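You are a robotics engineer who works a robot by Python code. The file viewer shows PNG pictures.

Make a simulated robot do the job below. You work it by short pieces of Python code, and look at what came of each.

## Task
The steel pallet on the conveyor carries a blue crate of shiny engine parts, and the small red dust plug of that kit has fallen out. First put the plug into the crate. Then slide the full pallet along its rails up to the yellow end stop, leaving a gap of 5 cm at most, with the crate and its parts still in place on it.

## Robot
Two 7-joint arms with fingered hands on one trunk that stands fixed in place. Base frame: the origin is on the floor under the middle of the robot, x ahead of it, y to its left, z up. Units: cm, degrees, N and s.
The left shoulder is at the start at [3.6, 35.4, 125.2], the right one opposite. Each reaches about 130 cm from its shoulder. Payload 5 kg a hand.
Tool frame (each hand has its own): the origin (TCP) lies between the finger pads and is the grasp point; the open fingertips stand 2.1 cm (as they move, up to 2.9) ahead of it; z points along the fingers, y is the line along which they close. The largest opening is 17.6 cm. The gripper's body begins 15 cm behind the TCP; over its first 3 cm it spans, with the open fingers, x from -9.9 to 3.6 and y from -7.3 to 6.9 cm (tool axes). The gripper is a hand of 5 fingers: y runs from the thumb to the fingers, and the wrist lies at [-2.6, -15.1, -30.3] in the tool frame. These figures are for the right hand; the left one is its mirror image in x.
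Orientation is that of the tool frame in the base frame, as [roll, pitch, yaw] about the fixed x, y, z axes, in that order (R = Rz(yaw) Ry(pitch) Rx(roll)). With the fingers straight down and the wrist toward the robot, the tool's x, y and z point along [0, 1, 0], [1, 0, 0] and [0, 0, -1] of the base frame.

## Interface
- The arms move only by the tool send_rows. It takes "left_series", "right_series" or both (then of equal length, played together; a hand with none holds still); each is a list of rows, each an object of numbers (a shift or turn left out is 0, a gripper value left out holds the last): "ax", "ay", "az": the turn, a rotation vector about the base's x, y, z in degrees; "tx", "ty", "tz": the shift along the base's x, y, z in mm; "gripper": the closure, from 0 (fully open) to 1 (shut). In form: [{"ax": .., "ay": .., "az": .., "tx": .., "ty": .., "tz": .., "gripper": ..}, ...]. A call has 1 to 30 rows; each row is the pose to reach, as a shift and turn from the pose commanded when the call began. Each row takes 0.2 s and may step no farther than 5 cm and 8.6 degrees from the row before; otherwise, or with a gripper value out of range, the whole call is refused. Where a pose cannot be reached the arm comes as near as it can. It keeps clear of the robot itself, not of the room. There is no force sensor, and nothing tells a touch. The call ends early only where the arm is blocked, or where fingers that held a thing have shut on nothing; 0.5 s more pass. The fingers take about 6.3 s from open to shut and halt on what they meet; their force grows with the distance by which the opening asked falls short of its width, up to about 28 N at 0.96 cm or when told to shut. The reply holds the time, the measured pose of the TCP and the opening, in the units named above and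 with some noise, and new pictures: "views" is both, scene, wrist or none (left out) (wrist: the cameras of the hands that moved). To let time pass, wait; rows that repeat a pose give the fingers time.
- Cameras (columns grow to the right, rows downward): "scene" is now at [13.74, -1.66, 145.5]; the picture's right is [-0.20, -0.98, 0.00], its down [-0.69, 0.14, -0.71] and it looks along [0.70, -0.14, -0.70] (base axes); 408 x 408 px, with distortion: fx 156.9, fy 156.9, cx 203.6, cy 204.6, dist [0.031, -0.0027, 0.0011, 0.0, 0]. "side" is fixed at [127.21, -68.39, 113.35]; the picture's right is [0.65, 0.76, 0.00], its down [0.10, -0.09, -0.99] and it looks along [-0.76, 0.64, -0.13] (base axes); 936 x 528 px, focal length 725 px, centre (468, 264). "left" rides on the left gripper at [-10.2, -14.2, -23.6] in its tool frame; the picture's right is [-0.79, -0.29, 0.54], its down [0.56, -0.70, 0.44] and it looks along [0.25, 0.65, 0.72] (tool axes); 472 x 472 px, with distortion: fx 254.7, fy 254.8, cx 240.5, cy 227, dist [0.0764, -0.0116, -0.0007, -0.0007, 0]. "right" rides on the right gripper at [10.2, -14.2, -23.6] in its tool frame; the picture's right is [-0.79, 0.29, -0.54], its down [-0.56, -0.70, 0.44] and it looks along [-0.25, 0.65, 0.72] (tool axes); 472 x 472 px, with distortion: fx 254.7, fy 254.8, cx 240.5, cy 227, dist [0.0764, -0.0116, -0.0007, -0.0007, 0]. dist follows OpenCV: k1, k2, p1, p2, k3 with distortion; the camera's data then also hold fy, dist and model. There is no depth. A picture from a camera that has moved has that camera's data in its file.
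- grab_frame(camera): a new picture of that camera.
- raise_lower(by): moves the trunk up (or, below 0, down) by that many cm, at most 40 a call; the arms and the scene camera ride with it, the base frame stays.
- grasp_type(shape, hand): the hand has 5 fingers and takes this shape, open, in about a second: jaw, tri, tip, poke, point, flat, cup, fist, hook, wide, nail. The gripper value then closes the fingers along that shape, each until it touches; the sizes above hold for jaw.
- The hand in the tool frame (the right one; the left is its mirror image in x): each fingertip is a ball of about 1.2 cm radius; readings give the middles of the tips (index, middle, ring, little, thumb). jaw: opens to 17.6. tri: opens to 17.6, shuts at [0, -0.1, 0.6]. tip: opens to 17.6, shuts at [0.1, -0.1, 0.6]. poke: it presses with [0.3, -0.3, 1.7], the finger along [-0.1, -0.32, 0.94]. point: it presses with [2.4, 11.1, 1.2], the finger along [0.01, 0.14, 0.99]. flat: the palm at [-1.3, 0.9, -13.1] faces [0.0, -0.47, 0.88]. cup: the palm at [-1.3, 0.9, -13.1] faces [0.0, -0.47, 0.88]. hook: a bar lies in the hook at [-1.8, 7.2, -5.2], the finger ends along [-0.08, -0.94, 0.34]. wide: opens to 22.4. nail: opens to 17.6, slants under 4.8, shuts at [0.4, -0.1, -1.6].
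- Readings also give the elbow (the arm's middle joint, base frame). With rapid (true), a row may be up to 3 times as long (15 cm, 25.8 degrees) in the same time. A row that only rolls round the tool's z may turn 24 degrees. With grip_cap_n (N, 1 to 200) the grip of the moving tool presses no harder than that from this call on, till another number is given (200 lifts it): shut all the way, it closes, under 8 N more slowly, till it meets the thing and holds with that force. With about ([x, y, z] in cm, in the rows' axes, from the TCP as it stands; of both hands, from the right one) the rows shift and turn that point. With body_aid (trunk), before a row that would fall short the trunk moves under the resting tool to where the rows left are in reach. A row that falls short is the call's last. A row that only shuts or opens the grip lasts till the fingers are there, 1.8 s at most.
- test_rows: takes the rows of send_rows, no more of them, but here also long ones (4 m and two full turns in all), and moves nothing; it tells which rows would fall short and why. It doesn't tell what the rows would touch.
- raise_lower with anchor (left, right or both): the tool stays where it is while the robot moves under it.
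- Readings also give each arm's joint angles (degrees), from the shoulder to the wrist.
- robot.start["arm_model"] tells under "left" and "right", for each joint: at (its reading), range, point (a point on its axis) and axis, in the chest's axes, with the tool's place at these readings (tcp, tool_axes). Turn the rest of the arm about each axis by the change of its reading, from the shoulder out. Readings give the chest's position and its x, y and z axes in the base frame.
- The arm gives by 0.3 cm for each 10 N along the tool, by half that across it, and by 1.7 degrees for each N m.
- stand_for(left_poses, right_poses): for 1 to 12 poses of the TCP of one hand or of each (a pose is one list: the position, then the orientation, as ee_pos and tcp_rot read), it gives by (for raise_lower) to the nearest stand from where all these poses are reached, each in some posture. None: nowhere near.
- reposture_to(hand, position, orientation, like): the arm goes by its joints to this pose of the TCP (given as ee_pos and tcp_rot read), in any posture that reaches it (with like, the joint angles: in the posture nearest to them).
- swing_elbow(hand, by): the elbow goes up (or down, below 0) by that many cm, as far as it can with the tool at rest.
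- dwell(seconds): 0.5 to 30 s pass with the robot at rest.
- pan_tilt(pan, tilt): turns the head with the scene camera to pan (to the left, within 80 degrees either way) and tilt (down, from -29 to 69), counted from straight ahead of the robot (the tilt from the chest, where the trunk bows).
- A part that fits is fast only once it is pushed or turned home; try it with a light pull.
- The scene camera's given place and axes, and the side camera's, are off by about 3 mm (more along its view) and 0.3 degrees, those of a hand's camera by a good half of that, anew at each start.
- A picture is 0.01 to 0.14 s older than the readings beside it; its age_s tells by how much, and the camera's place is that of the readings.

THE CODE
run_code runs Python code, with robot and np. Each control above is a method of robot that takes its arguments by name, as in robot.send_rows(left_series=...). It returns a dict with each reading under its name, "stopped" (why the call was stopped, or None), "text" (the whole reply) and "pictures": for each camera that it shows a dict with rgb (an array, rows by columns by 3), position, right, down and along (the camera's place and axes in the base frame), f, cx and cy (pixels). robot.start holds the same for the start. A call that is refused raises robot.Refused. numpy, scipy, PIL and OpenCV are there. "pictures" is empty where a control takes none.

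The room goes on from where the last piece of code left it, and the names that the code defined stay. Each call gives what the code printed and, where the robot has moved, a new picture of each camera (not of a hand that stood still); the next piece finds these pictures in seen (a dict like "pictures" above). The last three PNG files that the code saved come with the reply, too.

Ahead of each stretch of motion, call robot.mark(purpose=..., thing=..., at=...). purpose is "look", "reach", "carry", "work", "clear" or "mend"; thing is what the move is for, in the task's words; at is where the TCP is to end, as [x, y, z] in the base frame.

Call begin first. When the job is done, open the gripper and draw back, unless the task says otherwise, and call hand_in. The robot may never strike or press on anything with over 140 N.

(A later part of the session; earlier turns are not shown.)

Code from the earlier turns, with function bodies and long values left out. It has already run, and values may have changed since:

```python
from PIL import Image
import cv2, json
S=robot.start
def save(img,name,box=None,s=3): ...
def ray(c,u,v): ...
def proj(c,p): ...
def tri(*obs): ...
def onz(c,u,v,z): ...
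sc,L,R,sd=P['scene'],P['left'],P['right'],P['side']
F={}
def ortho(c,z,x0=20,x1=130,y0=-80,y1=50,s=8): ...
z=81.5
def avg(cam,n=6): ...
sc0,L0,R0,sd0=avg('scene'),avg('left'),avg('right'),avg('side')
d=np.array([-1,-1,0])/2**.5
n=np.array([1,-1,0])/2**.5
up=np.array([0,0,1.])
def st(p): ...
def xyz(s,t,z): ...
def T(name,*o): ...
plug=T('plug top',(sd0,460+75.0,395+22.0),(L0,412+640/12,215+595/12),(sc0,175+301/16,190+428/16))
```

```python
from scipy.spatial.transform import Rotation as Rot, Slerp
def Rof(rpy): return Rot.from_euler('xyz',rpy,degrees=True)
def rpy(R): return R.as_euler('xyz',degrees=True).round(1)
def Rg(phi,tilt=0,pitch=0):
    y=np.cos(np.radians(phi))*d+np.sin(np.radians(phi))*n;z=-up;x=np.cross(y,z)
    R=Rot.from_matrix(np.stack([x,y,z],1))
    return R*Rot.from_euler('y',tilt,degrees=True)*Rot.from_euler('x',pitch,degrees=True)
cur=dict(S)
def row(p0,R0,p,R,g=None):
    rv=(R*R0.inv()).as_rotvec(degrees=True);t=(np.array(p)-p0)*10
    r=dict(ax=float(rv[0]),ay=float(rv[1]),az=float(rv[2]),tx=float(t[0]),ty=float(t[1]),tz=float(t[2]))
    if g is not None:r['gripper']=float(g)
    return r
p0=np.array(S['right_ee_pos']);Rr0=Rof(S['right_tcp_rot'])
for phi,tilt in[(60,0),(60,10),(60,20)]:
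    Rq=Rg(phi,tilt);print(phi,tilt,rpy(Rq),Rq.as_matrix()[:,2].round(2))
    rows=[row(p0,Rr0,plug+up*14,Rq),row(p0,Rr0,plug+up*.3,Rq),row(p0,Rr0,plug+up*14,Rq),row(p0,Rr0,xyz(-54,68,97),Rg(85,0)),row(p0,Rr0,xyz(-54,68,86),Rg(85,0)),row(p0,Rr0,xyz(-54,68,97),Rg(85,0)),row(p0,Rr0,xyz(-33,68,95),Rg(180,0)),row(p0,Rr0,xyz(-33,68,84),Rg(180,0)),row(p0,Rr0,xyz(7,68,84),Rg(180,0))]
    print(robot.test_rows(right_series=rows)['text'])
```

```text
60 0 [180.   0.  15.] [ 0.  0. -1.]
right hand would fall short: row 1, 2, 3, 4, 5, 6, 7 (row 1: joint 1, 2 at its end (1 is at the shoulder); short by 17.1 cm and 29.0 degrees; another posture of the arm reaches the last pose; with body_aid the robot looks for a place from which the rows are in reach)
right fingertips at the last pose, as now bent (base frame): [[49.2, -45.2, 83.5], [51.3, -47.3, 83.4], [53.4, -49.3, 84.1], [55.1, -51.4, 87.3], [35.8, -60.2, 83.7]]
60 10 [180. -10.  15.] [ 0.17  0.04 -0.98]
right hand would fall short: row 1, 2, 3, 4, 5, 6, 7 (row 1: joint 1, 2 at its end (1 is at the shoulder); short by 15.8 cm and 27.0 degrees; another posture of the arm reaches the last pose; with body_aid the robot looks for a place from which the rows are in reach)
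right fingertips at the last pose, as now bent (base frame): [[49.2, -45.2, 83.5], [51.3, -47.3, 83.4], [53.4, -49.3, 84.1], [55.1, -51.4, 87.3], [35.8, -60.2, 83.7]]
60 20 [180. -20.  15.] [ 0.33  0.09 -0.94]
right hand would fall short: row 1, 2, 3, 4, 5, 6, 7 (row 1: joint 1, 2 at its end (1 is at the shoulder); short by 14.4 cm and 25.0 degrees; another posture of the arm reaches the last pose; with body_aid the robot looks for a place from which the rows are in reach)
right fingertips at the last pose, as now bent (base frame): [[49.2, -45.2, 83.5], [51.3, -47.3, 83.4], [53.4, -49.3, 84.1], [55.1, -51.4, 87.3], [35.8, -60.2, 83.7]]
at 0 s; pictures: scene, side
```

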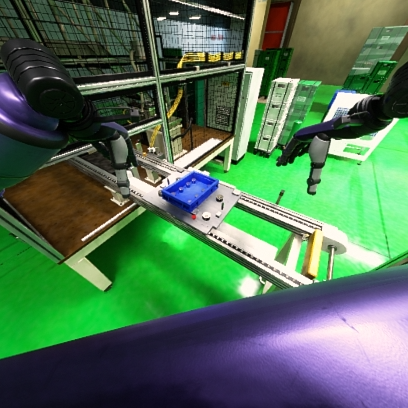

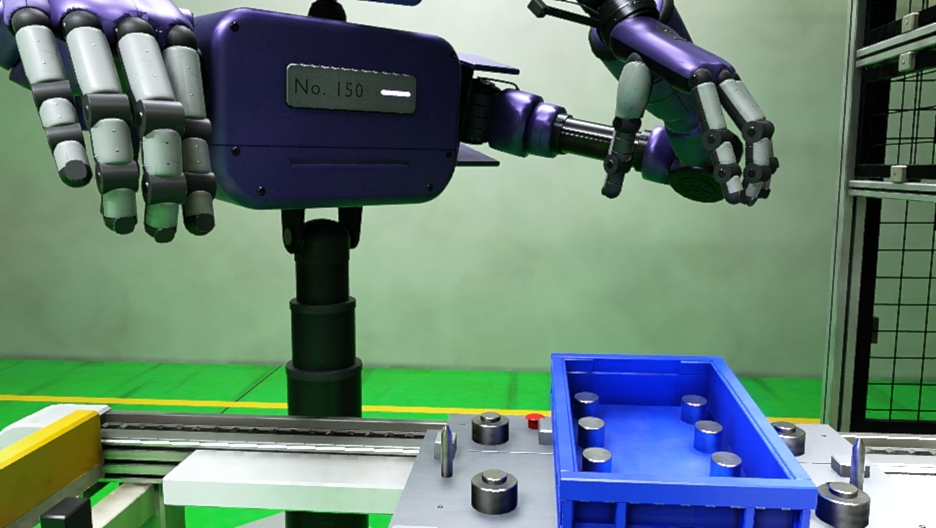

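```python
pl0=np.array(S['left_ee_pos']);Rl0=Rof(S['left_tcp_rot'])
for phi,tilt in[(70,30),(60,35),(45,35),(45,20),(30,30),(15,35)]:
    Rq=Rg(phi,tilt);zt=Rq.as_matrix()[:,2];print(phi,tilt,rpy(Rq),zt.round(2))
    rows=[row(pl0,Rl0,plug-zt*12,Rq),row(pl0,Rl0,plug+up*.3,Rq),row(pl0,Rl0,plug-zt*15,Rq),row(pl0,Rl0,xyz(-54,68,97),Rg(85,0)),row(pl0,Rl0,xyz(-54,68,86),Rg(85,0)),row(pl0,Rl0,xyz(-54,68,97),Rg(85,0))]
    print(robot.test_rows(left_series=rows)['text'].split('\n')[0])
from scipy.optimize import least_squares
AM=S['arm_model']
def fk(hand,q,rd=S):
    m=AM[hand];Rm=np.eye(3);t=np.zeros(3);pts=[]
    for i in range(7):
        a=np.array(m['axis'][i]);a=a/np.linalg.norm(a);p=np.array(m['point'][i])
        pts.append(Rm@p+t)
        Ri=Rot.from_rotvec(a*np.radians(q[i]-m['at'][i])).as_matrix()
        t=Rm@(p-Ri@p)+t;Rm=Rm@Ri
    C=np.array(rd['chest axes']).T;c=np.array(rd['chest position'])
    return C@(Rm@np.array(m['tcp'])+t)+c,Rot.from_matrix(C@Rm@np.array(m['tool_axes']).T),np.array(pts)@C.T+c
for h in('left','right'):
    p,Rr,pts=fk(h,S[h+'_joint angles']);print(p.round(2),rpy(Rr),pts.round(1))
```

```text
70 30 [180. -30.  25.] [ 0.45  0.21 -0.87]
every row is in reach
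60 35 [180. -35.  15.] [ 0.55  0.15 -0.82]
every row is in reach
45 35 [180. -35.  -0.] [ 0.57 -0.   -0.82]
every row is in reach
45 20 [180. -20.  -0.] [ 0.34 -0.   -0.94]
every row is in reach
30 30 [180. -30. -15.] [ 0.48 -0.13 -0.87]
every row is in reach
15 35 [180. -35. -30.] [ 0.5  -0.29 -0.82]
every row is in reach
[ 67.79  16.21 111.02] [179.2  -0.   90.1] [[  3.6  26.8 125. ]
 [  3.6  35.4 125. ]
 [ 16.3  42.4 121.2]
 [ 47.9  56.1 114.2]
 [ 51.8  44.3 122.9]
 [ 52.3  18.8 141.1]
 [ 55.7  18.8 136.7]]
[ 58.04 -49.   110.08] [ 1.793e+02 -1.000e-01  9.020e+01] [[  3.7 -26.9 125. ]
 [  3.7 -35.4 125. ]
 [  3.5 -48.8 131.7]
 [  6.7 -79.9 147.9]
 [ 19.9 -72.4 146.5]
 [ 42.6 -51.7 140.2]
 [ 46.  -51.7 135.8]]
at 0 s; pictures: scene, side
```

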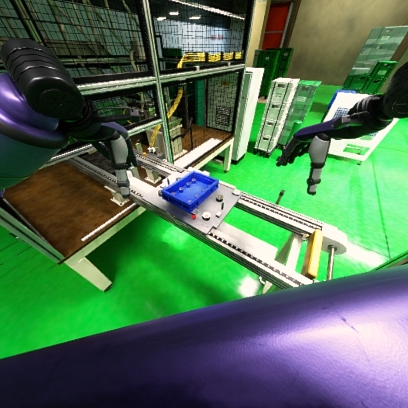

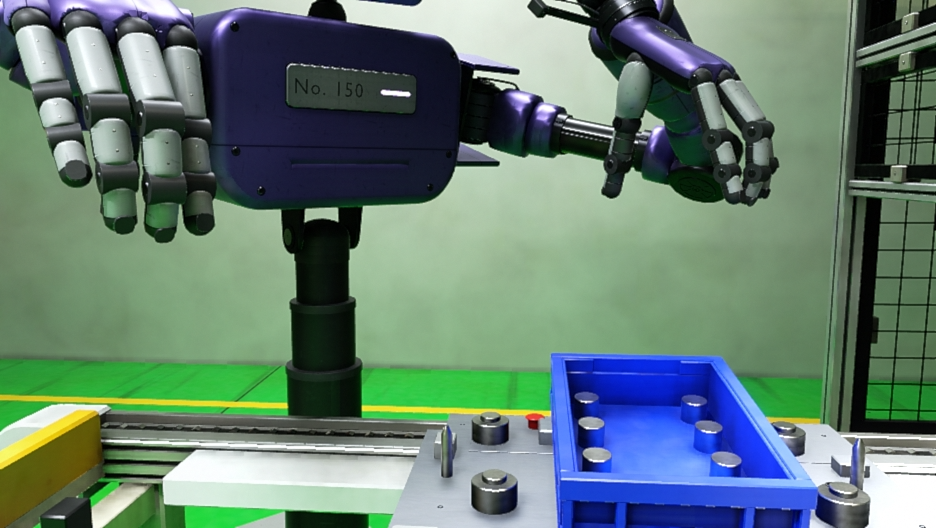

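```python
robot.mark(purpose='reach',thing='red dust plug',at=[68.0,-7.7,83.3])
r=robot.grasp_type(shape='tip',hand='left');cur.update(r);print(r['text'])
def tool2base(h,pts,rd=None):
    rd=rd or cur
    return Rof(rd[h+'_tcp_rot']).apply(np.array(pts,float))+np.array(rd[h+'_ee_pos'])
def show(c,name,box,s,pts=None,rad=None):
    im=Image.fromarray(c['rgb']).crop(box);im=np.array(im.resize((im.width*s,im.height*s),Image.LANCZOS))
    if pts is not None:
        pts=np.atleast_2d(pts)
        for i,(p,(u,v)) in enumerate(zip(pts,proj(c,pts))):
            U=(int((u-box[0])*s),int((v-box[1])*s));cv2.drawMarker(im,U,(255,0,255),0,10,1)
            if rad is not None:
                rr=rad if np.isscalar(rad) else rad[i]
                cv2.circle(im,U,int(rr*c['f']/((p-c['position'])@c['along'])*s),(255,128,0),1)
    Image.fromarray(im).save(name)
sd1,L1,sc1=avg('side',3),avg('left',3),avg('scene',3)
tips=tool2base('left',cur['left_fingertips'])
show(sd1,'a.png',(560,0,820,230),4,tips,1.2);show(L1,'b.png',(0,100,340,440),3,tips,1.2);show(sc1,'c.png',(50,100,170,220),8,tips,1.2)
```

```text
time: 0.9
left_ee_pos: [69.38, 16.27, 110.31]
left_tcp_rot: [-179.9, -0.3, 90.2]
left_width: 16.86
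left_shape: tip
left_fingertips: [[-0.13, 10.01, 0.52], [1.66, -0.68, -7.47], [4.44, -1.16, -9.32], [6.32, -1.61, -9.72], [0.08, -10.12, 0.44]]
left_joint angles: [77.0, 27.7, -49.3, 120.7, 50.1, -116.8, 65.7]
left_elbow: [47.75, 56.33, 114.3]
right_ee_pos: [59.62, -49.03, 109.29]
right_tcp_rot: [-179.9, 0.0, 90.2]
right_width: 17.56
right_shape: jaw
right_fingertips: [[1.07, 9.95, 0.57], [-1.9, 9.96, 0.68], [-4.74, 10.14, -0.01], [-7.57, 9.83, -3.16], [0.06, -10.15, 0.41]]
right_joint angles: [4.8, 116.6, 8.1, 133.3, 84.7, -52.8, 55.5]
right_elbow: [6.79, -79.72, 148.04]
trunk travel left (down, up): [-41.1, 39.0]
chest position: [3.43, -0.03, 125.12]
chest axes: [[0.9969, 0.0002, -0.0787], [-0.0002, 1.0, 0.0001], [0.0787, 0.0, 0.9969]]
head pan, tilt: [-11.6, 43.8]
at 2 s; pictures: scene, left, side, a.png, b.png, c.png
```

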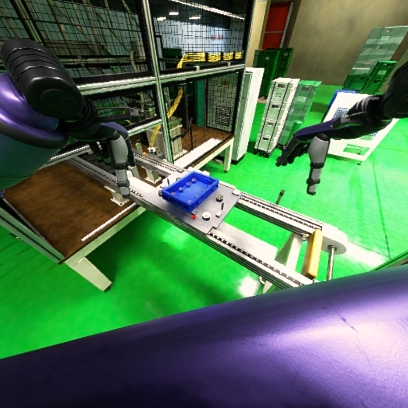

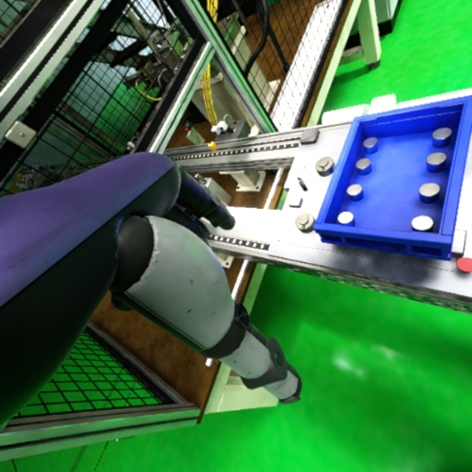

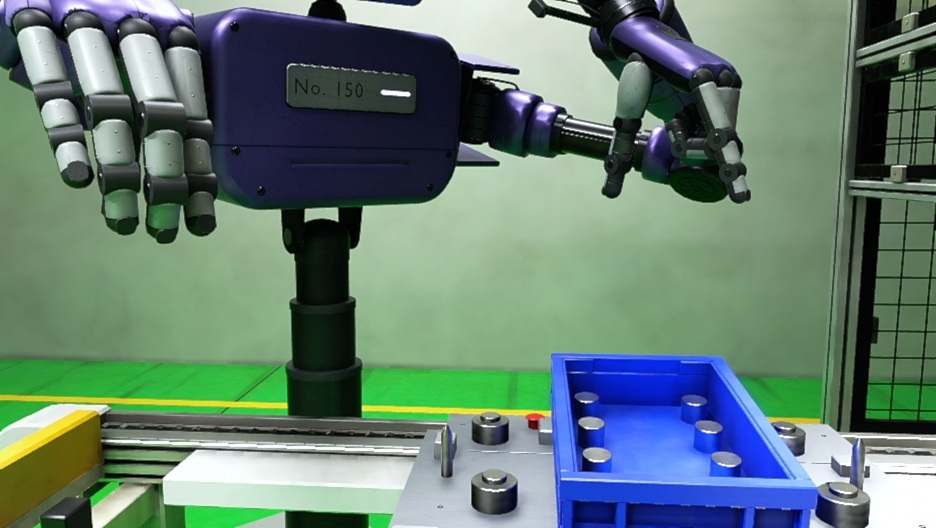

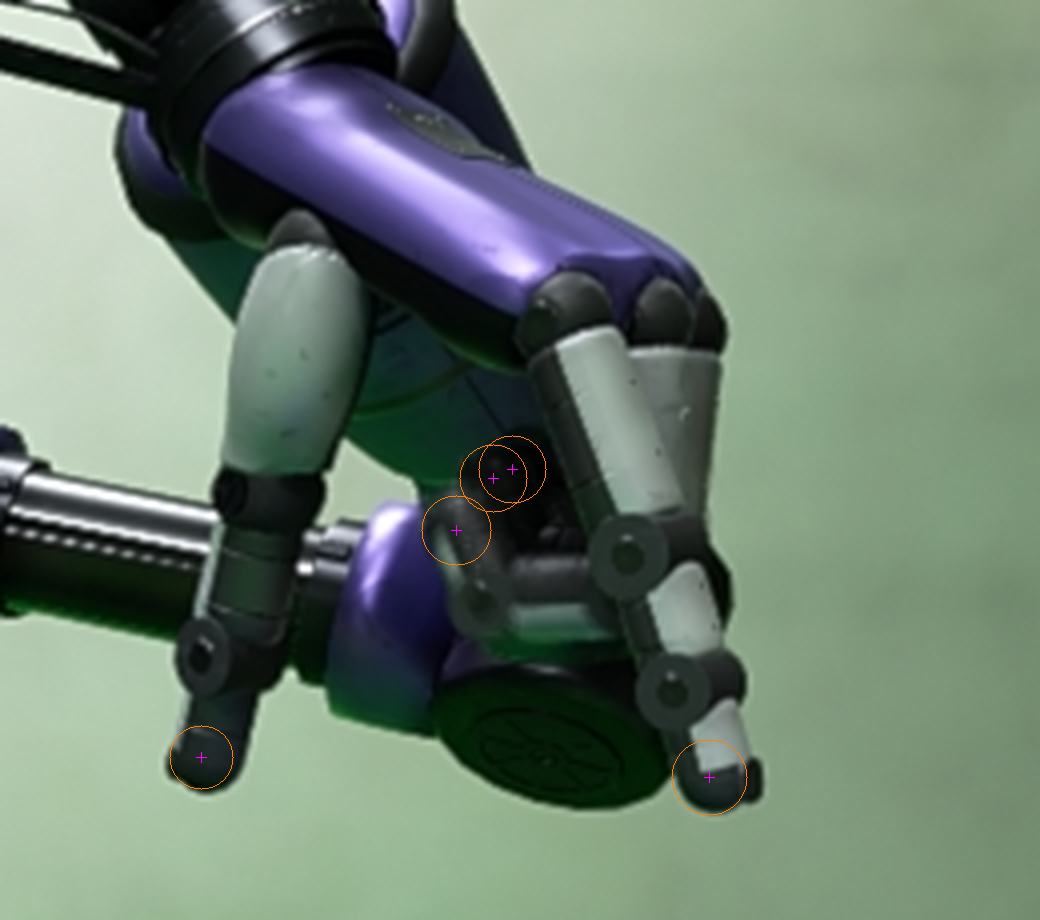

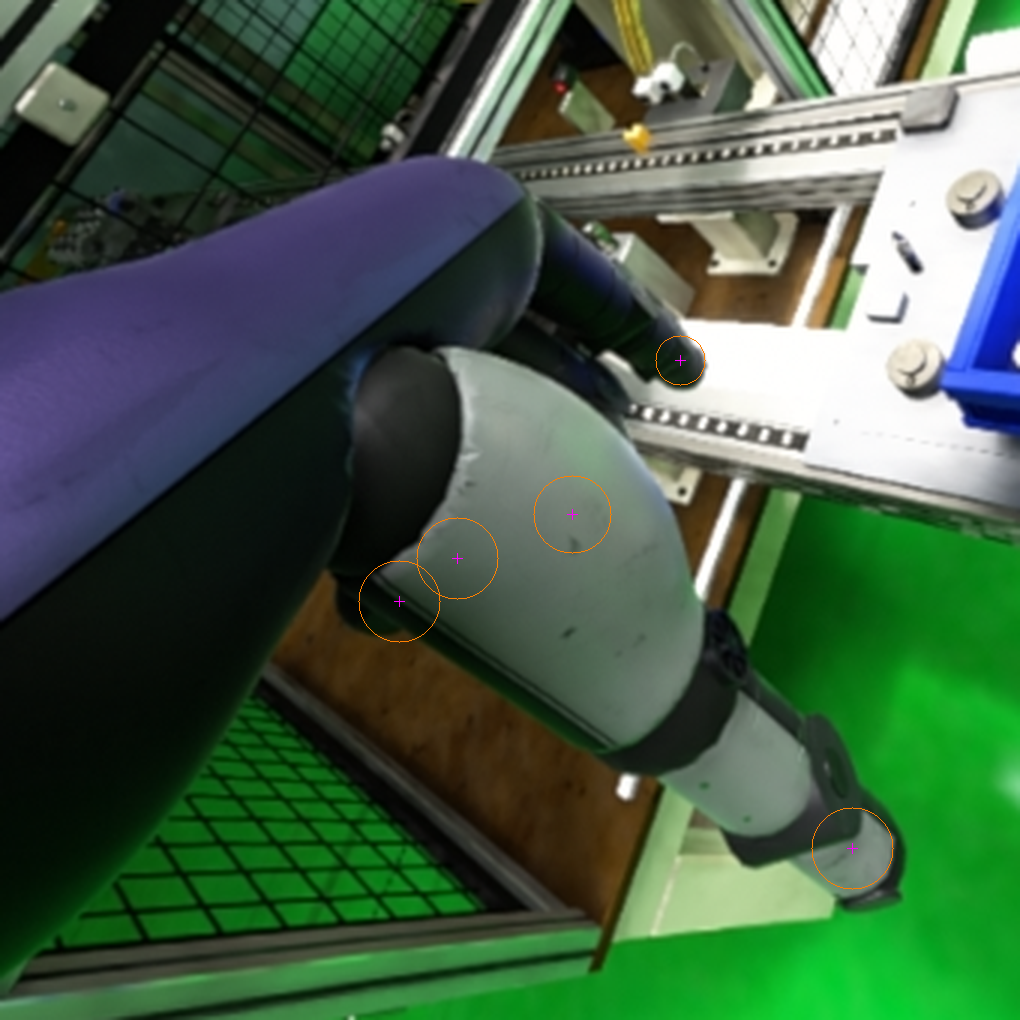

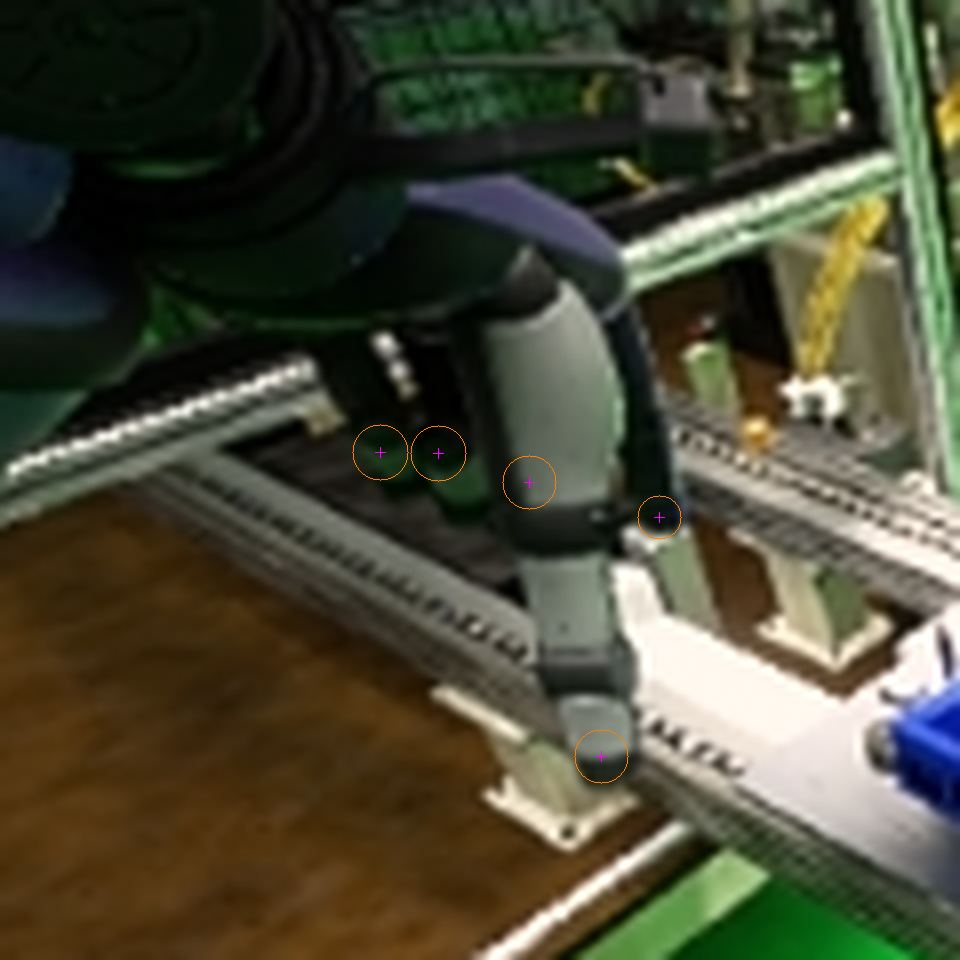

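```python
def ontool(c,u,v,h,axis,val,rd=None):
    rd=rd or cur
    o,r=ray(c,u,v);Ri=Rof(rd[h+'_tcp_rot']).inv();o=Ri.apply(o-np.array(rd[h+'_ee_pos']));r=Ri.apply(r)
    return (o+r*(val-o[axis])/r[axis]).round(1)
for nm,(U,V,x) in dict(iMCP=(565,320,-1.5),iPIP=(648,548,-.8),iDIP=(690,688,-.4),itip=(712,777,-.1),tCMC=(303,245,-1),tMCP=(270,497,-.5),tIP=(230,655,-.2),ttip=(203,757,0),mDIP=(498,605,1.7),mPIP=(672,595,1.8),mMCP=(655,322,1.9)).items():
    print(nm,ontool(sd1,560+U/4,V/4,'left',0,x))
Ri=Rof(cur['left_tcp_rot']).inv()
for nm,a,b in[('tCMC',(303,245),(522,292)),('tMCP',(270,497),(555,528)),('tIP',(230,655),(585,668))]:
    p,e=tri((sd1,560+a[0]/4,a[1]/4),(sc1,50+b[0]/8,100+b[1]/8));print(nm,Ri.apply(p-cur['left_ee_pos']).round(1),e)
ZP=81.65
def sdbox(q,lo,hi):
    e=np.maximum(np.array(lo)-q,q-np.array(hi));return np.linalg.norm(np.maximum(e,0),axis=1)+np.minimum(e.max(1),0)
def sdcyl(q,c,r,zt):
    e=np.stack([np.hypot(q[:,0]-c[0],q[:,1]-c[1])-r,q[:,2]-zt],1);return np.linalg.norm(np.maximum(e,0),axis=1)+np.minimum(e.max(1),0)
al=np.arctan2(2.62,29.3)
def cratefr(q):
    e=q-np.array([-44.35,53.35,90.95]);return np.stack([e[:,0],e[:,1]*np.cos(al)-e[:,2]*np.sin(al),e[:,1]*np.sin(al)+e[:,2]*np.cos(al)],1)
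def obst(q):
    c=cratefr(q);W,Lg,H,w=19.7,29.5,6.7,1.4
    walls=np.min([sdbox(c,[-w,0,-H],[0,Lg,0]),sdbox(c,[-W,0,-H],[-W+w,Lg,0]),sdbox(c,[-W,0,-H],[0,w,0]),sdbox(c,[-W,Lg-w,-H],[0,Lg,0])],0)
    return dict(crate=walls,block=sdbox(q,[-48,55.3,70],[-43.15,59.2,83.7]),boss=np.minimum(sdcyl(q,(-37.4,57.3),2.15,84.05),sdcyl(q,(-37.4,57.3),1.2,84.65)),pin=sdcyl(q,(-33.3,67.8),.6,87))
def chain(pts,rs,k=5):
    o=[]
    for a,b,ra,rb in zip(pts[:-1],pts[1:],rs[:-1],rs[1:]):
        for u in np.linspace(0,1,k): o.append([*(np.array(a)*(1-u)+np.array(b)*u),ra*(1-u)+rb*u])
    return np.array(o)
def handmodel(w):
    h=w/2+1.25
    return dict(index=chain([(-.1,h-.1,.6),(-.4,h+1.7,-1.8),(-.8,h+3.4,-5.8),(-1.5,4.8,-13.5)],[1.2,1.35,1.45,1.6]),
      thumb=chain([(0,-h-.1,.5),(-.2,-h-1.5,-2.8),(-.5,-h-2.5,-8),(-1,-6,-17)],[1.25,1.6,2,2.3]),
      mid=chain([(1.7,-.7,-7.5),(1.7,1,-4.8),(1.8,6,-5.3),(1.9,5.5,-13.5)],[1.2,1.4,1.45,1.6]),
      ring=chain([(4.4,-1.2,-9.3),(4.5,.3,-6.5),(4.7,5,-6.3),(4.9,5,-14)],[1.2,1.4,1.45,1.6]),
      lit=chain([(6.3,-1.6,-9.7),(6.8,0,-7.6),(7.4,3.5,-8),(8,3.5,-14.5)],[1.2,1.3,1.4,1.6]))
B=np.stack([d,n,up])
def clear(p,Rq,hm):
    out={}
    for k,m in hm.items():
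        q=(Rq.apply(m[:,:3])+p)@B.T
        for o,v in obst(q).items(): out[k+'-'+o]=float((v-m[:,3]).min())
    return sorted([(round(v,2),k) for k,v in out.items()])
res=[]
for phi in range(0,91,5):
  for tilt in range(10,56,5):
    for pitch in(-10,0,10):
        Rq=Rg(phi,tilt,pitch);c=np.array([plug[0],plug[1],ZP+1.45+abs(pitch)*.04]);p=c-Rq.apply([0,-.1,.55])
        res.append((clear(p,Rq,handmodel(3.3))[:4],phi,tilt,pitch))
res.sort(key=lambda x:-x[0][0][0])
for x in res[:15]:print(x)
print()
for x in [x for x in res if x[3]==0][:15]:print(x)
```

```text
iMCP [ -1.5   5.1 -13.8]
iPIP [-0.8  7.9 -6.6]
iDIP [-0.4  9.4 -2.3]
itip [-0.1 10.1  0.5]
tCMC [ -1.   -5.4 -17.2]
tMCP [-0.5 -6.9 -8.8]
tIP [-0.2 -8.7 -3.3]
ttip [ -0.  -10.    0.4]
mDIP [ 1.7  1.  -4.9]
mPIP [ 1.8  7.3 -5.2]
mMCP [  1.9   6.2 -13.8]
tCMC [ -2.1  -4.6 -16.9] [0.12, 0.12]
tMCP [-0.7 -6.8 -8.7] [0.1, 0.1]
tIP [-0.2 -8.7 -3.2] [0.06, 0.06]
([(0.17, 'index-boss'), (0.18, 'index-block'), (0.83, 'ring-crate'), (1.27, 'thumb-crate')], 80, 35, -10)
([(0.15, 'index-block'), (0.2, 'ring-crate'), (0.36, 'index-boss'), (1.3, 'thumb-crate')], 80, 30, -10)
([(0.14, 'ring-crate'), (0.16, 'index-boss'), (0.39, 'index-block'), (1.15, 'thumb-crate')], 75, 30, -10)
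([(0.01, 'index-boss'), (0.42, 'index-block'), (0.77, 'ring-crate'), (1.12, 'thumb-crate')], 75, 35, -10)
([(-0.0, 'index-boss'), (0.0, 'thumb-crate'), (1.8, 'thumb-block'), (2.03, 'index-block')], 25, 55, 0)
([(0.0, 'index-boss'), (0.08, 'thumb-crate'), (0.24, 'ring-crate'), (1.63, 'mid-crate')], 35, 35, -10)
([(0.0, 'index-boss'), (0.05, 'thumb-crate'), (0.8, 'ring-crate'), (1.9, 'lit-crate')], 35, 40, -10)
([(-0.0, 'index-boss'), (0.08, 'ring-crate'), (0.62, 'index-block'), (1.01, 'thumb-crate')], 70, 30, -10)
([(-0.01, 'index-boss'), (0.01, 'thumb-crate'), (1.41, 'ring-crate'), (1.92, 'thumb-block')], 35, 45, -10)
([(-0.03, 'index-boss'), (-0.0, 'thumb-crate'), (1.8, 'thumb-block'), (2.03, 'index-block')], 25, 50, 0)
([(-0.03, 'thumb-crate'), (-0.02, 'index-boss'), (1.89, 'thumb-block'), (1.96, 'index-block')], 35, 50, -10)
([(-0.04, 'index-boss'), (0.2, 'index-block'), (1.24, 'thumb-crate'), (1.41, 'index-crate')], 80, 40, -10)
([(-0.04, 'index-block'), (0.13, 'index-boss'), (1.16, 'index-crate'), (1.39, 'thumb-crate')], 85, 40, -10)
([(-0.06, 'thumb-crate'), (-0.02, 'index-boss'), (1.87, 'thumb-block'), (1.97, 'index-block')], 35, 55, -10)
([(-0.06, 'index-block'), (0.34, 'index-boss'), (0.89, 'ring-crate'), (1.13, 'index-crate')], 85, 35, -10)

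([(-0.0, 'index-boss'), (0.0, 'thumb-crate'), (1.8, 'thumb-block'), (2.03, 'index-block')], 25, 55, 0)
([(-0.03, 'index-boss'), (-0.0, 'thumb-crate'), (1.8, 'thumb-block'), (2.03, 'index-block')], 25, 50, 0)
([(-0.07, 'thumb-crate'), (0.28, 'index-boss'), (1.57, 'thumb-block'), (2.17, 'index-block')], 20, 55, 0)
([(-0.07, 'index-boss'), (-0.01, 'thumb-crate'), (1.76, 'ring-crate'), (1.79, 'thumb-block')], 25, 45, 0)
([(-0.12, 'index-boss'), (-0.06, 'thumb-crate'), (1.28, 'ring-crate'), (1.79, 'thumb-block')], 25, 40, 0)
([(-0.13, 'thumb-crate'), (0.27, 'index-boss'), (1.56, 'thumb-block'), (2.17, 'index-block')], 20, 50, 0)
([(-0.15, 'index-boss'), (-0.1, 'index-block'), (0.15, 'ring-crate'), (1.29, 'index-crate')], 80, 30, 0)
([(-0.18, 'index-boss'), (-0.13, 'thumb-crate'), (0.91, 'ring-crate'), (1.79, 'thumb-block')], 25, 35, 0)
([(-0.2, 'thumb-crate'), (0.23, 'index-boss'), (1.56, 'thumb-block'), (1.68, 'ring-crate')], 20, 45, 0)
([(-0.22, 'index-boss'), (-0.2, 'thumb-crate'), (0.62, 'ring-crate'), (1.66, 'lit-crate')], 25, 30, 0)
([(-0.26, 'thumb-crate'), (0.52, 'index-boss'), (1.33, 'thumb-block'), (2.31, 'index-block')], 15, 55, 0)
([(-0.27, 'index-boss'), (-0.27, 'thumb-crate'), (0.33, 'ring-crate'), (1.34, 'mid-crate')], 25, 25, 0)
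([(-0.28, 'thumb-crate'), (0.19, 'index-boss'), (1.23, 'ring-crate'), (1.56, 'thumb-block')], 20, 40, 0)
([(-0.32, 'index-boss'), (0.11, 'thumb-crate'), (1.88, 'index-block'), (2.02, 'thumb-block')], 30, 55, 0)
([(-0.34, 'thumb-crate'), (0.51, 'index-boss'), (1.32, 'thumb-block'), (2.12, 'ring-crate')], 15, 50, 0)
at 2 s; pictures: none, as the robot has not moved
```

```python
cmd={'left':(np.array(S['left_ee_pos']),Rof(S['left_tcp_rot'])),'right':(np.array(S['right_ee_pos']),Rof(S['right_tcp_rot']))}
def ease(u): return u*u*(3-2*u)
def line(h,p,Rq,N,g=None,e=ease):
    p0,R0=cmd[h];sl=Slerp([0,1],Rot.concatenate([R0,Rq]))
    return [(p0+(np.array(p)-p0)*e(i/N),sl(e(i/N)),g) for i in range(1,N+1)]
def rows_of(h,path):
    p0,R0=cmd[h];return [row(p0,R0,p,Rq,g) for p,Rq,g in path]
def go(h,path,**kw):
    r=robot.send_rows(**{h+'_series':rows_of(h,path)},**kw);cur.update(r)
    cmd[h]=(np.array(path[-1][0]),path[-1][1])
    print('\n'.join(l for l in r['text'].split('\n') if not l.startswith(('right_' if h=='left' else 'left_','head','trunk'))),'\nstopped',r['stopped'])
    print('aim',cmd[h][0].round(2),rpy(cmd[h][1]),'err',(np.array(r[h+'_ee_pos'])-cmd[h][0]).round(2),(Rof(r[h+'_tcp_rot'])*cmd[h][1].inv()).as_rotvec(degrees=True).round(2))
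    return r
RG=Rg(75,32,-12);pg=np.array([plug[0],plug[1],ZP+1.9])-RG.apply([0,-.1,.55])
pre=pg-RG.apply([0,0,9])
print(pre,clear(pre,RG,handmodel(3.4))[:3])
path=line('left',pre,RG,24,0.81)
for i,(p,Rq,g) in enumerate(path):
    if i%3==2: print(p.round(1),clear(p,Rq,handmodel(max(3.4,17.6-i*.2/6.3*17.6)))[0])
t=robot.test_rows(left_series=rows_of('left',path))['text'];print(t)
if t.startswith('every'):
    robot.mark(purpose='reach',thing='red dust plug',at=pg.round(1).tolist())
    go('left',path)
    sd1,L1,sc1=avg('side',3),avg('left',3),avg('scene',3)
    tips=tool2base('left',cur['left_fingertips']);pts=np.vstack([tips,plug])
    show(sd1,'a.png',(330,140,630,460),3,pts,1.2);show(L1,'b.png',(140,140,380,380),4,pts,1.2);show(sc1,'c.png',(130,160,250,280),8,pts,1.2)
```

```text
[62.72964059 -8.55574634 91.48951172] [(5.7, 'index-crate'), (6.01, 'thumb-crate'), (6.19, 'index-boss')]
[ 69.1  15.2 109.5] (18.77, 'index-crate')
[ 68.3  12.4 107.3] (16.51, 'index-crate')
[ 67.3   8.4 104.3] (13.33, 'index-crate')
[ 66.    3.8 100.9] (9.65, 'index-crate')
[64.8 -0.7 97.4] (5.94, 'index-crate')
[63.8 -4.7 94.4] (3.97, 'index-crate')
[63.  -7.5 92.3] (5.28, 'index-crate')
[62.7 -8.6 91.5] (5.95, 'index-crate')
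every row is in reach
left fingertips at the last pose, as now bent (base frame): [[66.8, -17.5, 92.8], [59.0, -7.8, 99.0], [60.1, -6.3, 101.6], [60.7, -5.4, 103.5], [58.8, 0.7, 89.4]]
time: 9.7
left_ee_pos: [62.6, -8.44, 91.45]
left_tcp_rot: [167.9, -32.1, 30.0]
left_width: 3.9
left_shape: tip
left_fingertips: [[-0.85, 2.82, 0.63], [2.26, -0.63, -8.22], [4.31, -1.19, -9.65], [6.33, -1.44, -10.86], [-0.01, -3.12, 0.45]]
left_joint angles: [78.0, 19.9, -88.5, 127.5, 21.5, -78.1, 34.6]
left_elbow: [50.08, 48.88, 112.23]
left joints allow a turn about the tool's z of: [210.0, -110.0]
chest position: [3.44, -0.04, 125.09]
chest axes: [[0.9969, 0.0001, -0.0789], [-0.0001, 1.0, 0.0001], [0.0789, -0.0001, 0.9969]] 
stopped None
aim [62.73 -8.56 91.49] [168. -32.  30.] err [-0.13  0.12 -0.04] [-0.02 -0.13 -0.05]
at 10 s; pictures: scene, left, side, a.png, b.png, c.png
```

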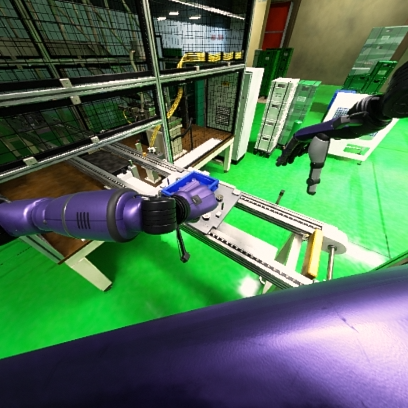

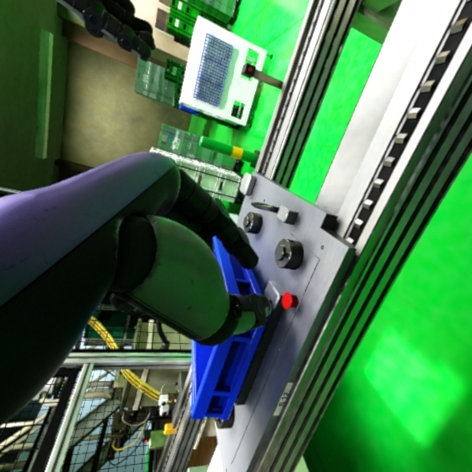

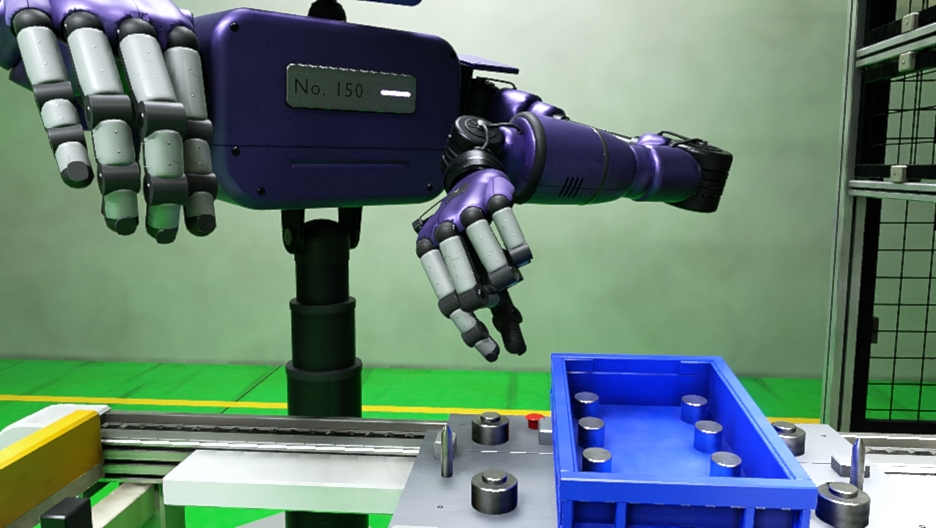

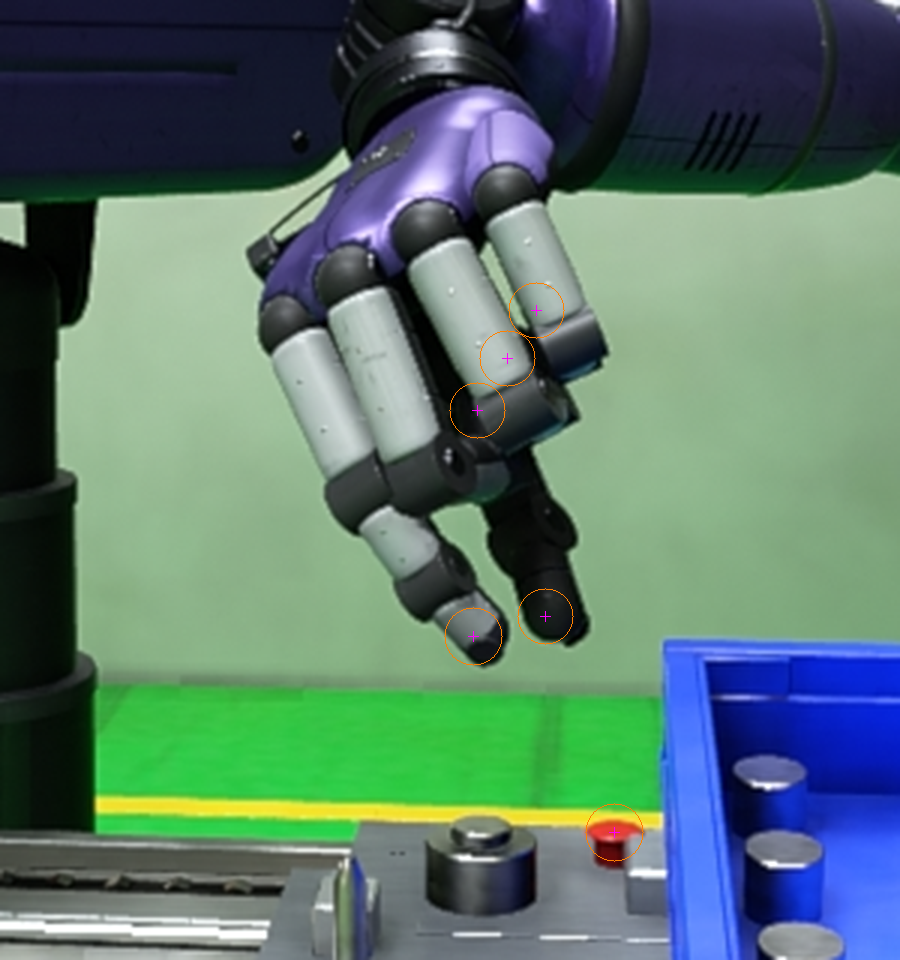

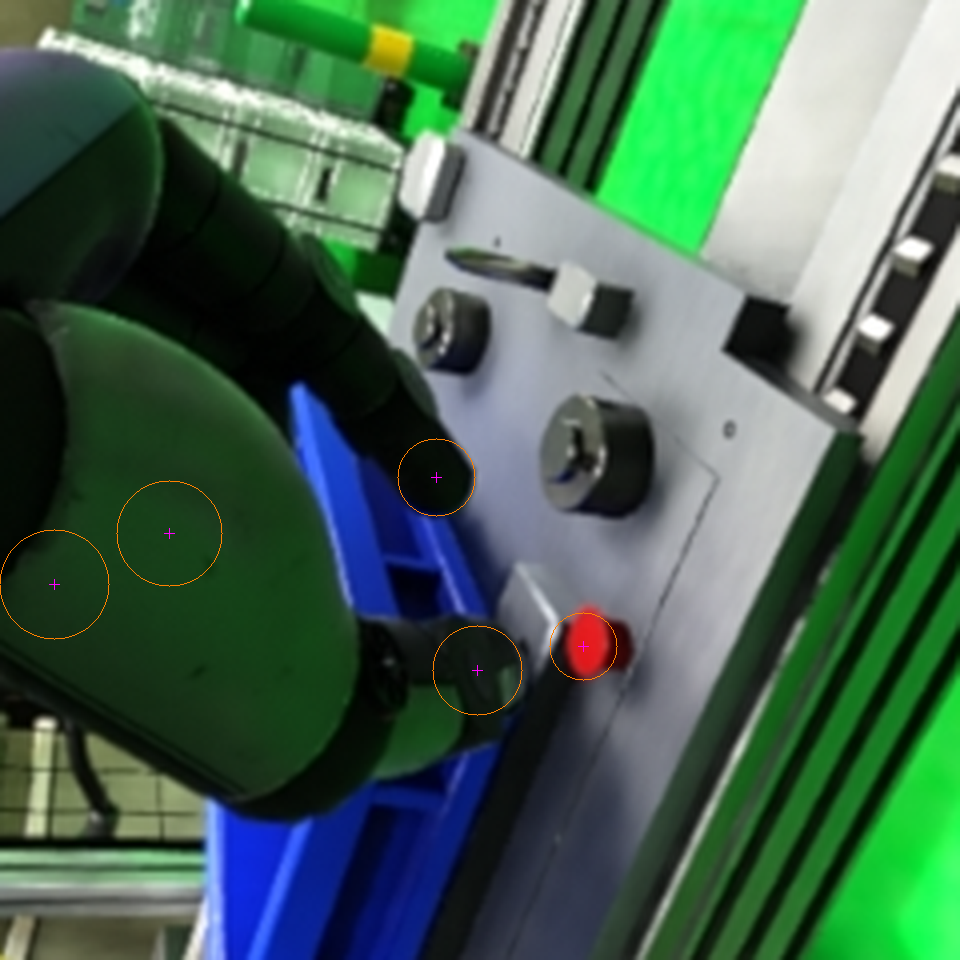

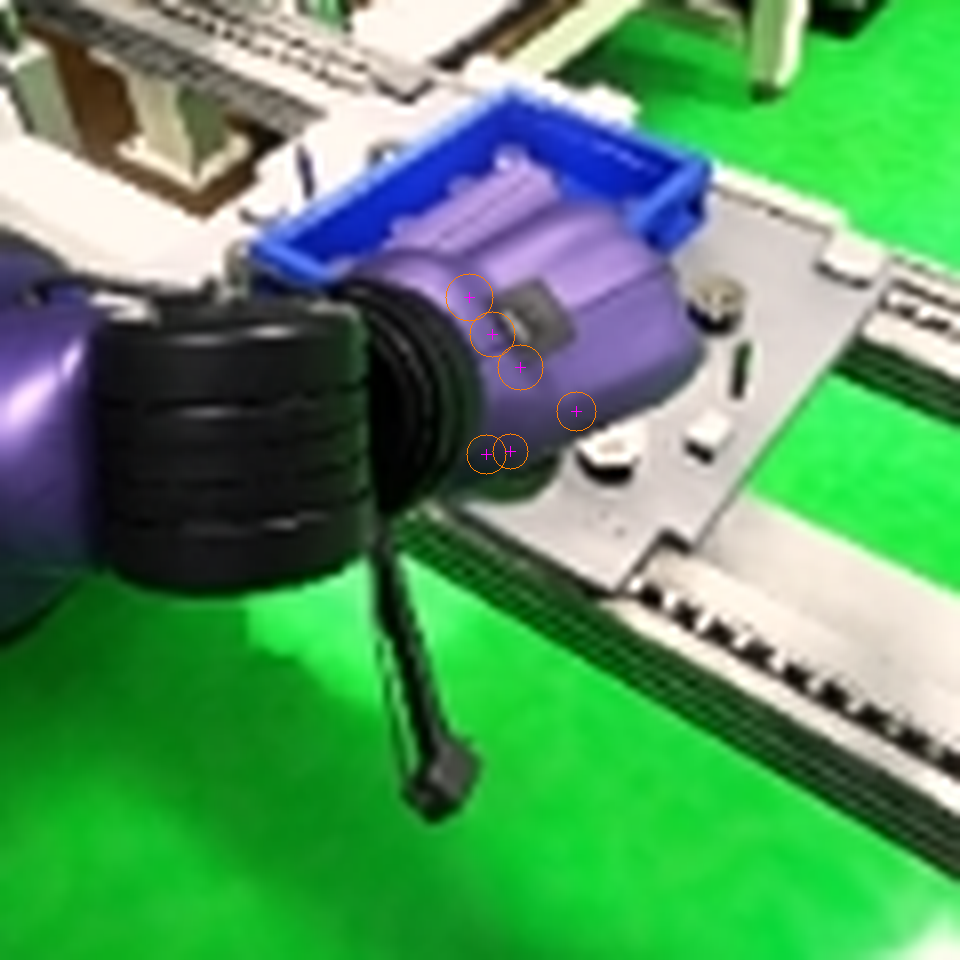

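```python
r=robot.grab_frame(camera='left');print(r['text']);
L1=avg('left',6);sd1=avg('side',6)
def bright(c,g=.55):
    c=dict(c);c['rgb']=(255*(c['rgb']/255.)**g).astype(np.uint8);return c
show(bright(L1),'a.png',(220,220,330,335),9)
show(bright(sd1),'b.png',(420,230,560,370),7)
print(L1['position'])
```

```text
taken
[ 36.61  -1.77 103.28]
at 10 s; pictures: a.png, b.png
```

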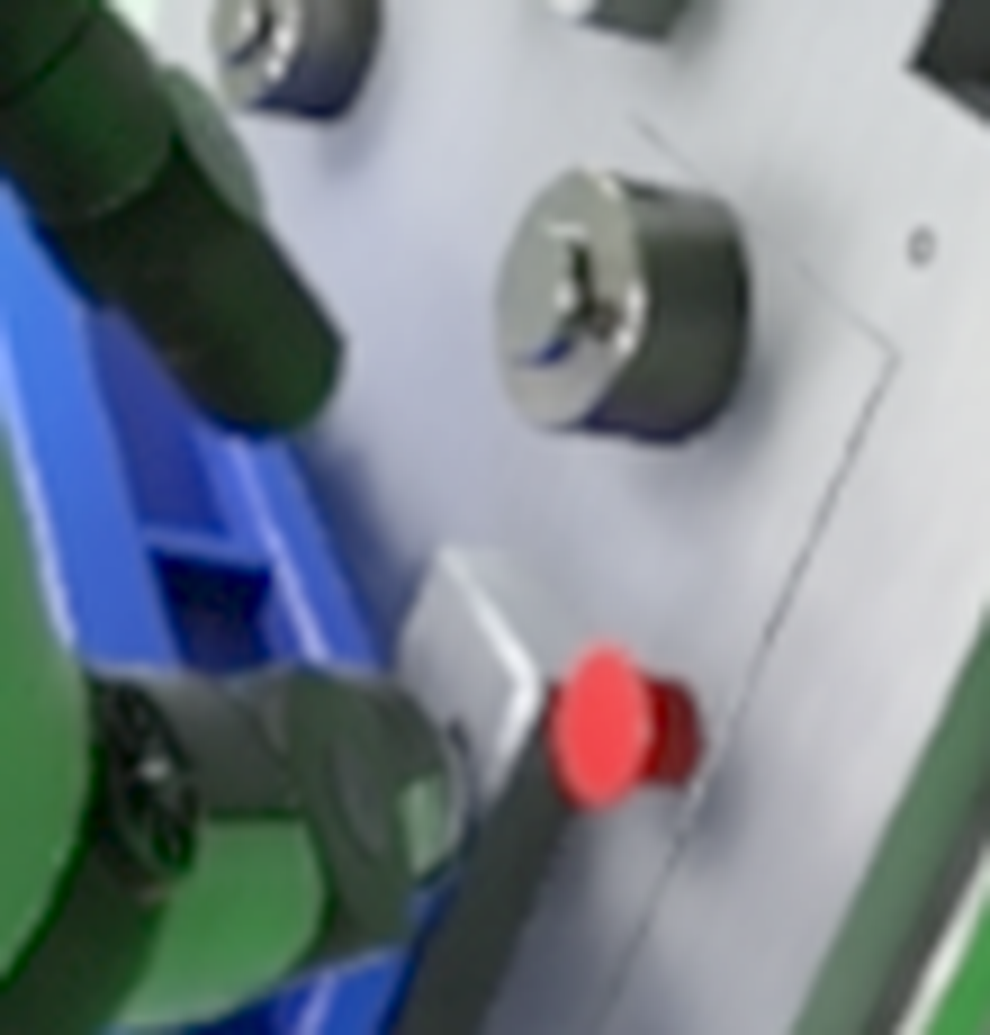

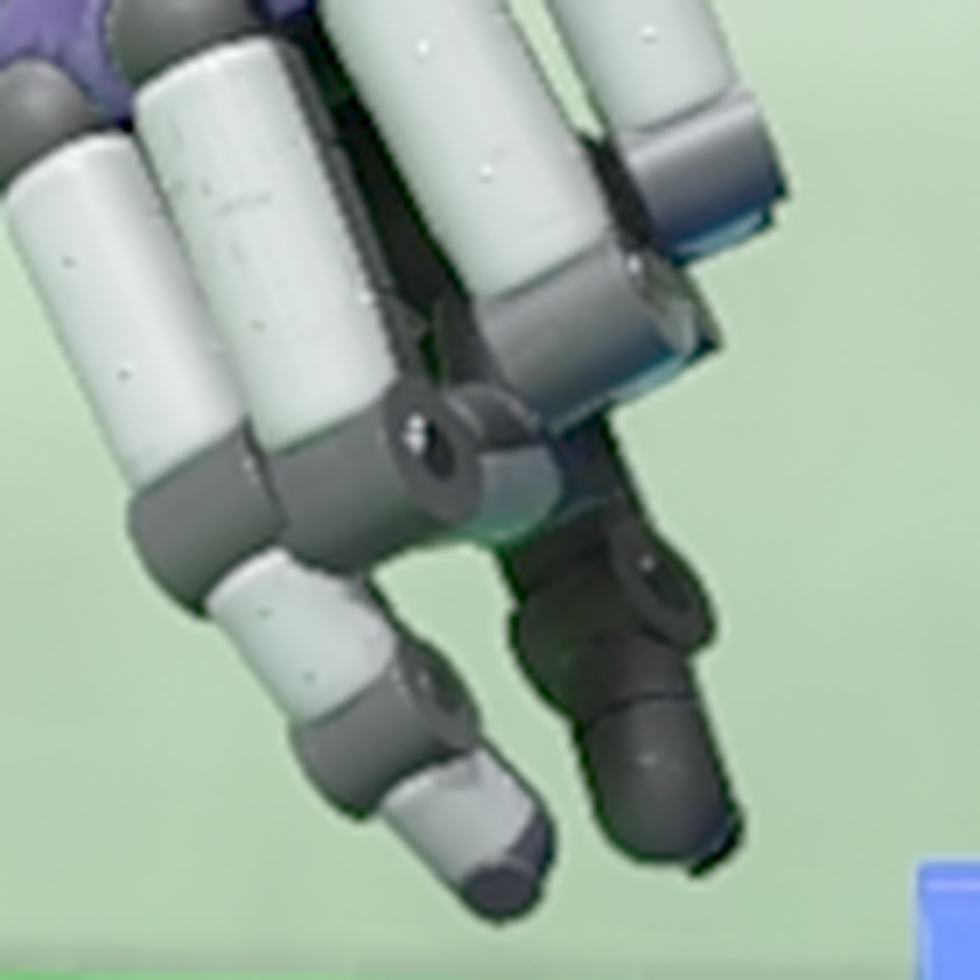

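```python
l1=lambda U,V:(L1,220+U/9,220+V/9)
T('plug',(sd0,535.0,417.0),(L0,412+640/12,215+595/12),(sc0,175+301/16,190+428/16),l1(601,726))
plug2=T('plug L',(L0,412+640/12,215+595/12),l1(601,726))
plug3=T('plug L+side',(sd0,535.0,417.0),l1(601,726))
T('stem base',(sd0,460+74.5,395+32.3),l1(672,733))
T('blk near top',(sd0,460+80.2,395+23.5),(L0,412+602/12,215+455/12),l1(535,690))
T('blk far top',(sd0,460+79.5,395+36),(L0,412+645/12,215+190/12),l1(445,548))
T('boss ring top',(sd0,460+30.5,395+25.5),l1(570,302))
T('boss top',(sd0,460+30.5,395+20.5),l1(537,296))
T('hole',(sd0,380+330/4,330+377/4),l1(921,246),(sc0,175+520/16,190+585/16))
T('crate far corner',(sd,560.5,478.75),(R,149.5,146),(L1,140+297/4,140+383/4))
for nm,(U,V,y) in dict(iPIP=(205,520,5.7),iDIP=(380,730,4.3),itip=(482,835,2.75),tIP=(612,625,-4.4),ttip=(662,795,-3.05),mPIP=(365,480,6.8),rPIP=(585,330,5.5),rDIP=(620,340,.5),lPIP=(705,175,3.5)).items():
    print(nm,ontool(sd1,420+U/7,230+V/7,'left',1,y))
Ri=Rof(cur['left_tcp_rot']).inv()
for nm,a,b in[('itip',(482,835),(255,350)),('iDIP',(380,730),(140,205))]:
    p,e=tri((sd1,420+a[0]/7,230+a[1]/7),l1(*b));print(nm,Ri.apply(p-cur['left_ee_pos']).round(2),e)
```

```text
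plug [67.97 -7.75 83.11] [-42.58  53.54  83.11] [0.13, 0.16, 0.14, 0.14]
plug L [68.2  -7.89 82.84] [-42.65  53.8   82.84] [0.02, 0.02]
plug L+side [67.89 -7.75 83.14] [-42.53  53.49  83.14] [0.12, 0.12]
stem base [67.87 -7.78 81.86] [-42.49  53.49  81.86] [0.11, 0.11]
blk near top [69.56 -8.55 83.48] [-43.14  55.23  83.48] [0.19, 0.15, 0.26]
blk far top [ 72.27 -11.38  83.47] [-43.06  59.15  83.47] [0.12, 0.11, 0.18]
boss ring top [ 66.95 -14.18  83.96] [-37.31  57.37  83.96] [0.13, 0.13]
boss top [ 66.96 -14.19  84.57] [-37.31  57.38  84.57] [0.13, 0.13]
hole [ 61.14 -13.59  81.77] [-33.62  52.84  81.77] [0.14, 0.15, 0.03]
crate far corner [ 90.17 -26.45  88.04] [-45.06  82.46  88.04] [0.76, 0.78, 1.22]
iPIP [-1.5  5.7 -6.2]
iDIP [-0.8  4.3 -1.8]
itip [-0.6  2.8  0.4]
tIP [ 0.5 -4.4 -3. ]
ttip [ 0.5 -3.   0.4]
mPIP [ 1.9  6.8 -5.2]
rPIP [ 6.1  5.5 -5.8]
rDIP [ 4.9  0.5 -6.5]
lPIP [ 8.6  3.5 -7.5]
itip [-0.77  2.72  0.37] [0.12, 0.12]
iDIP [-0.96  4.09 -1.86] [0.02, 0.02]
at 10 s; pictures: none, as the robot has not moved
```

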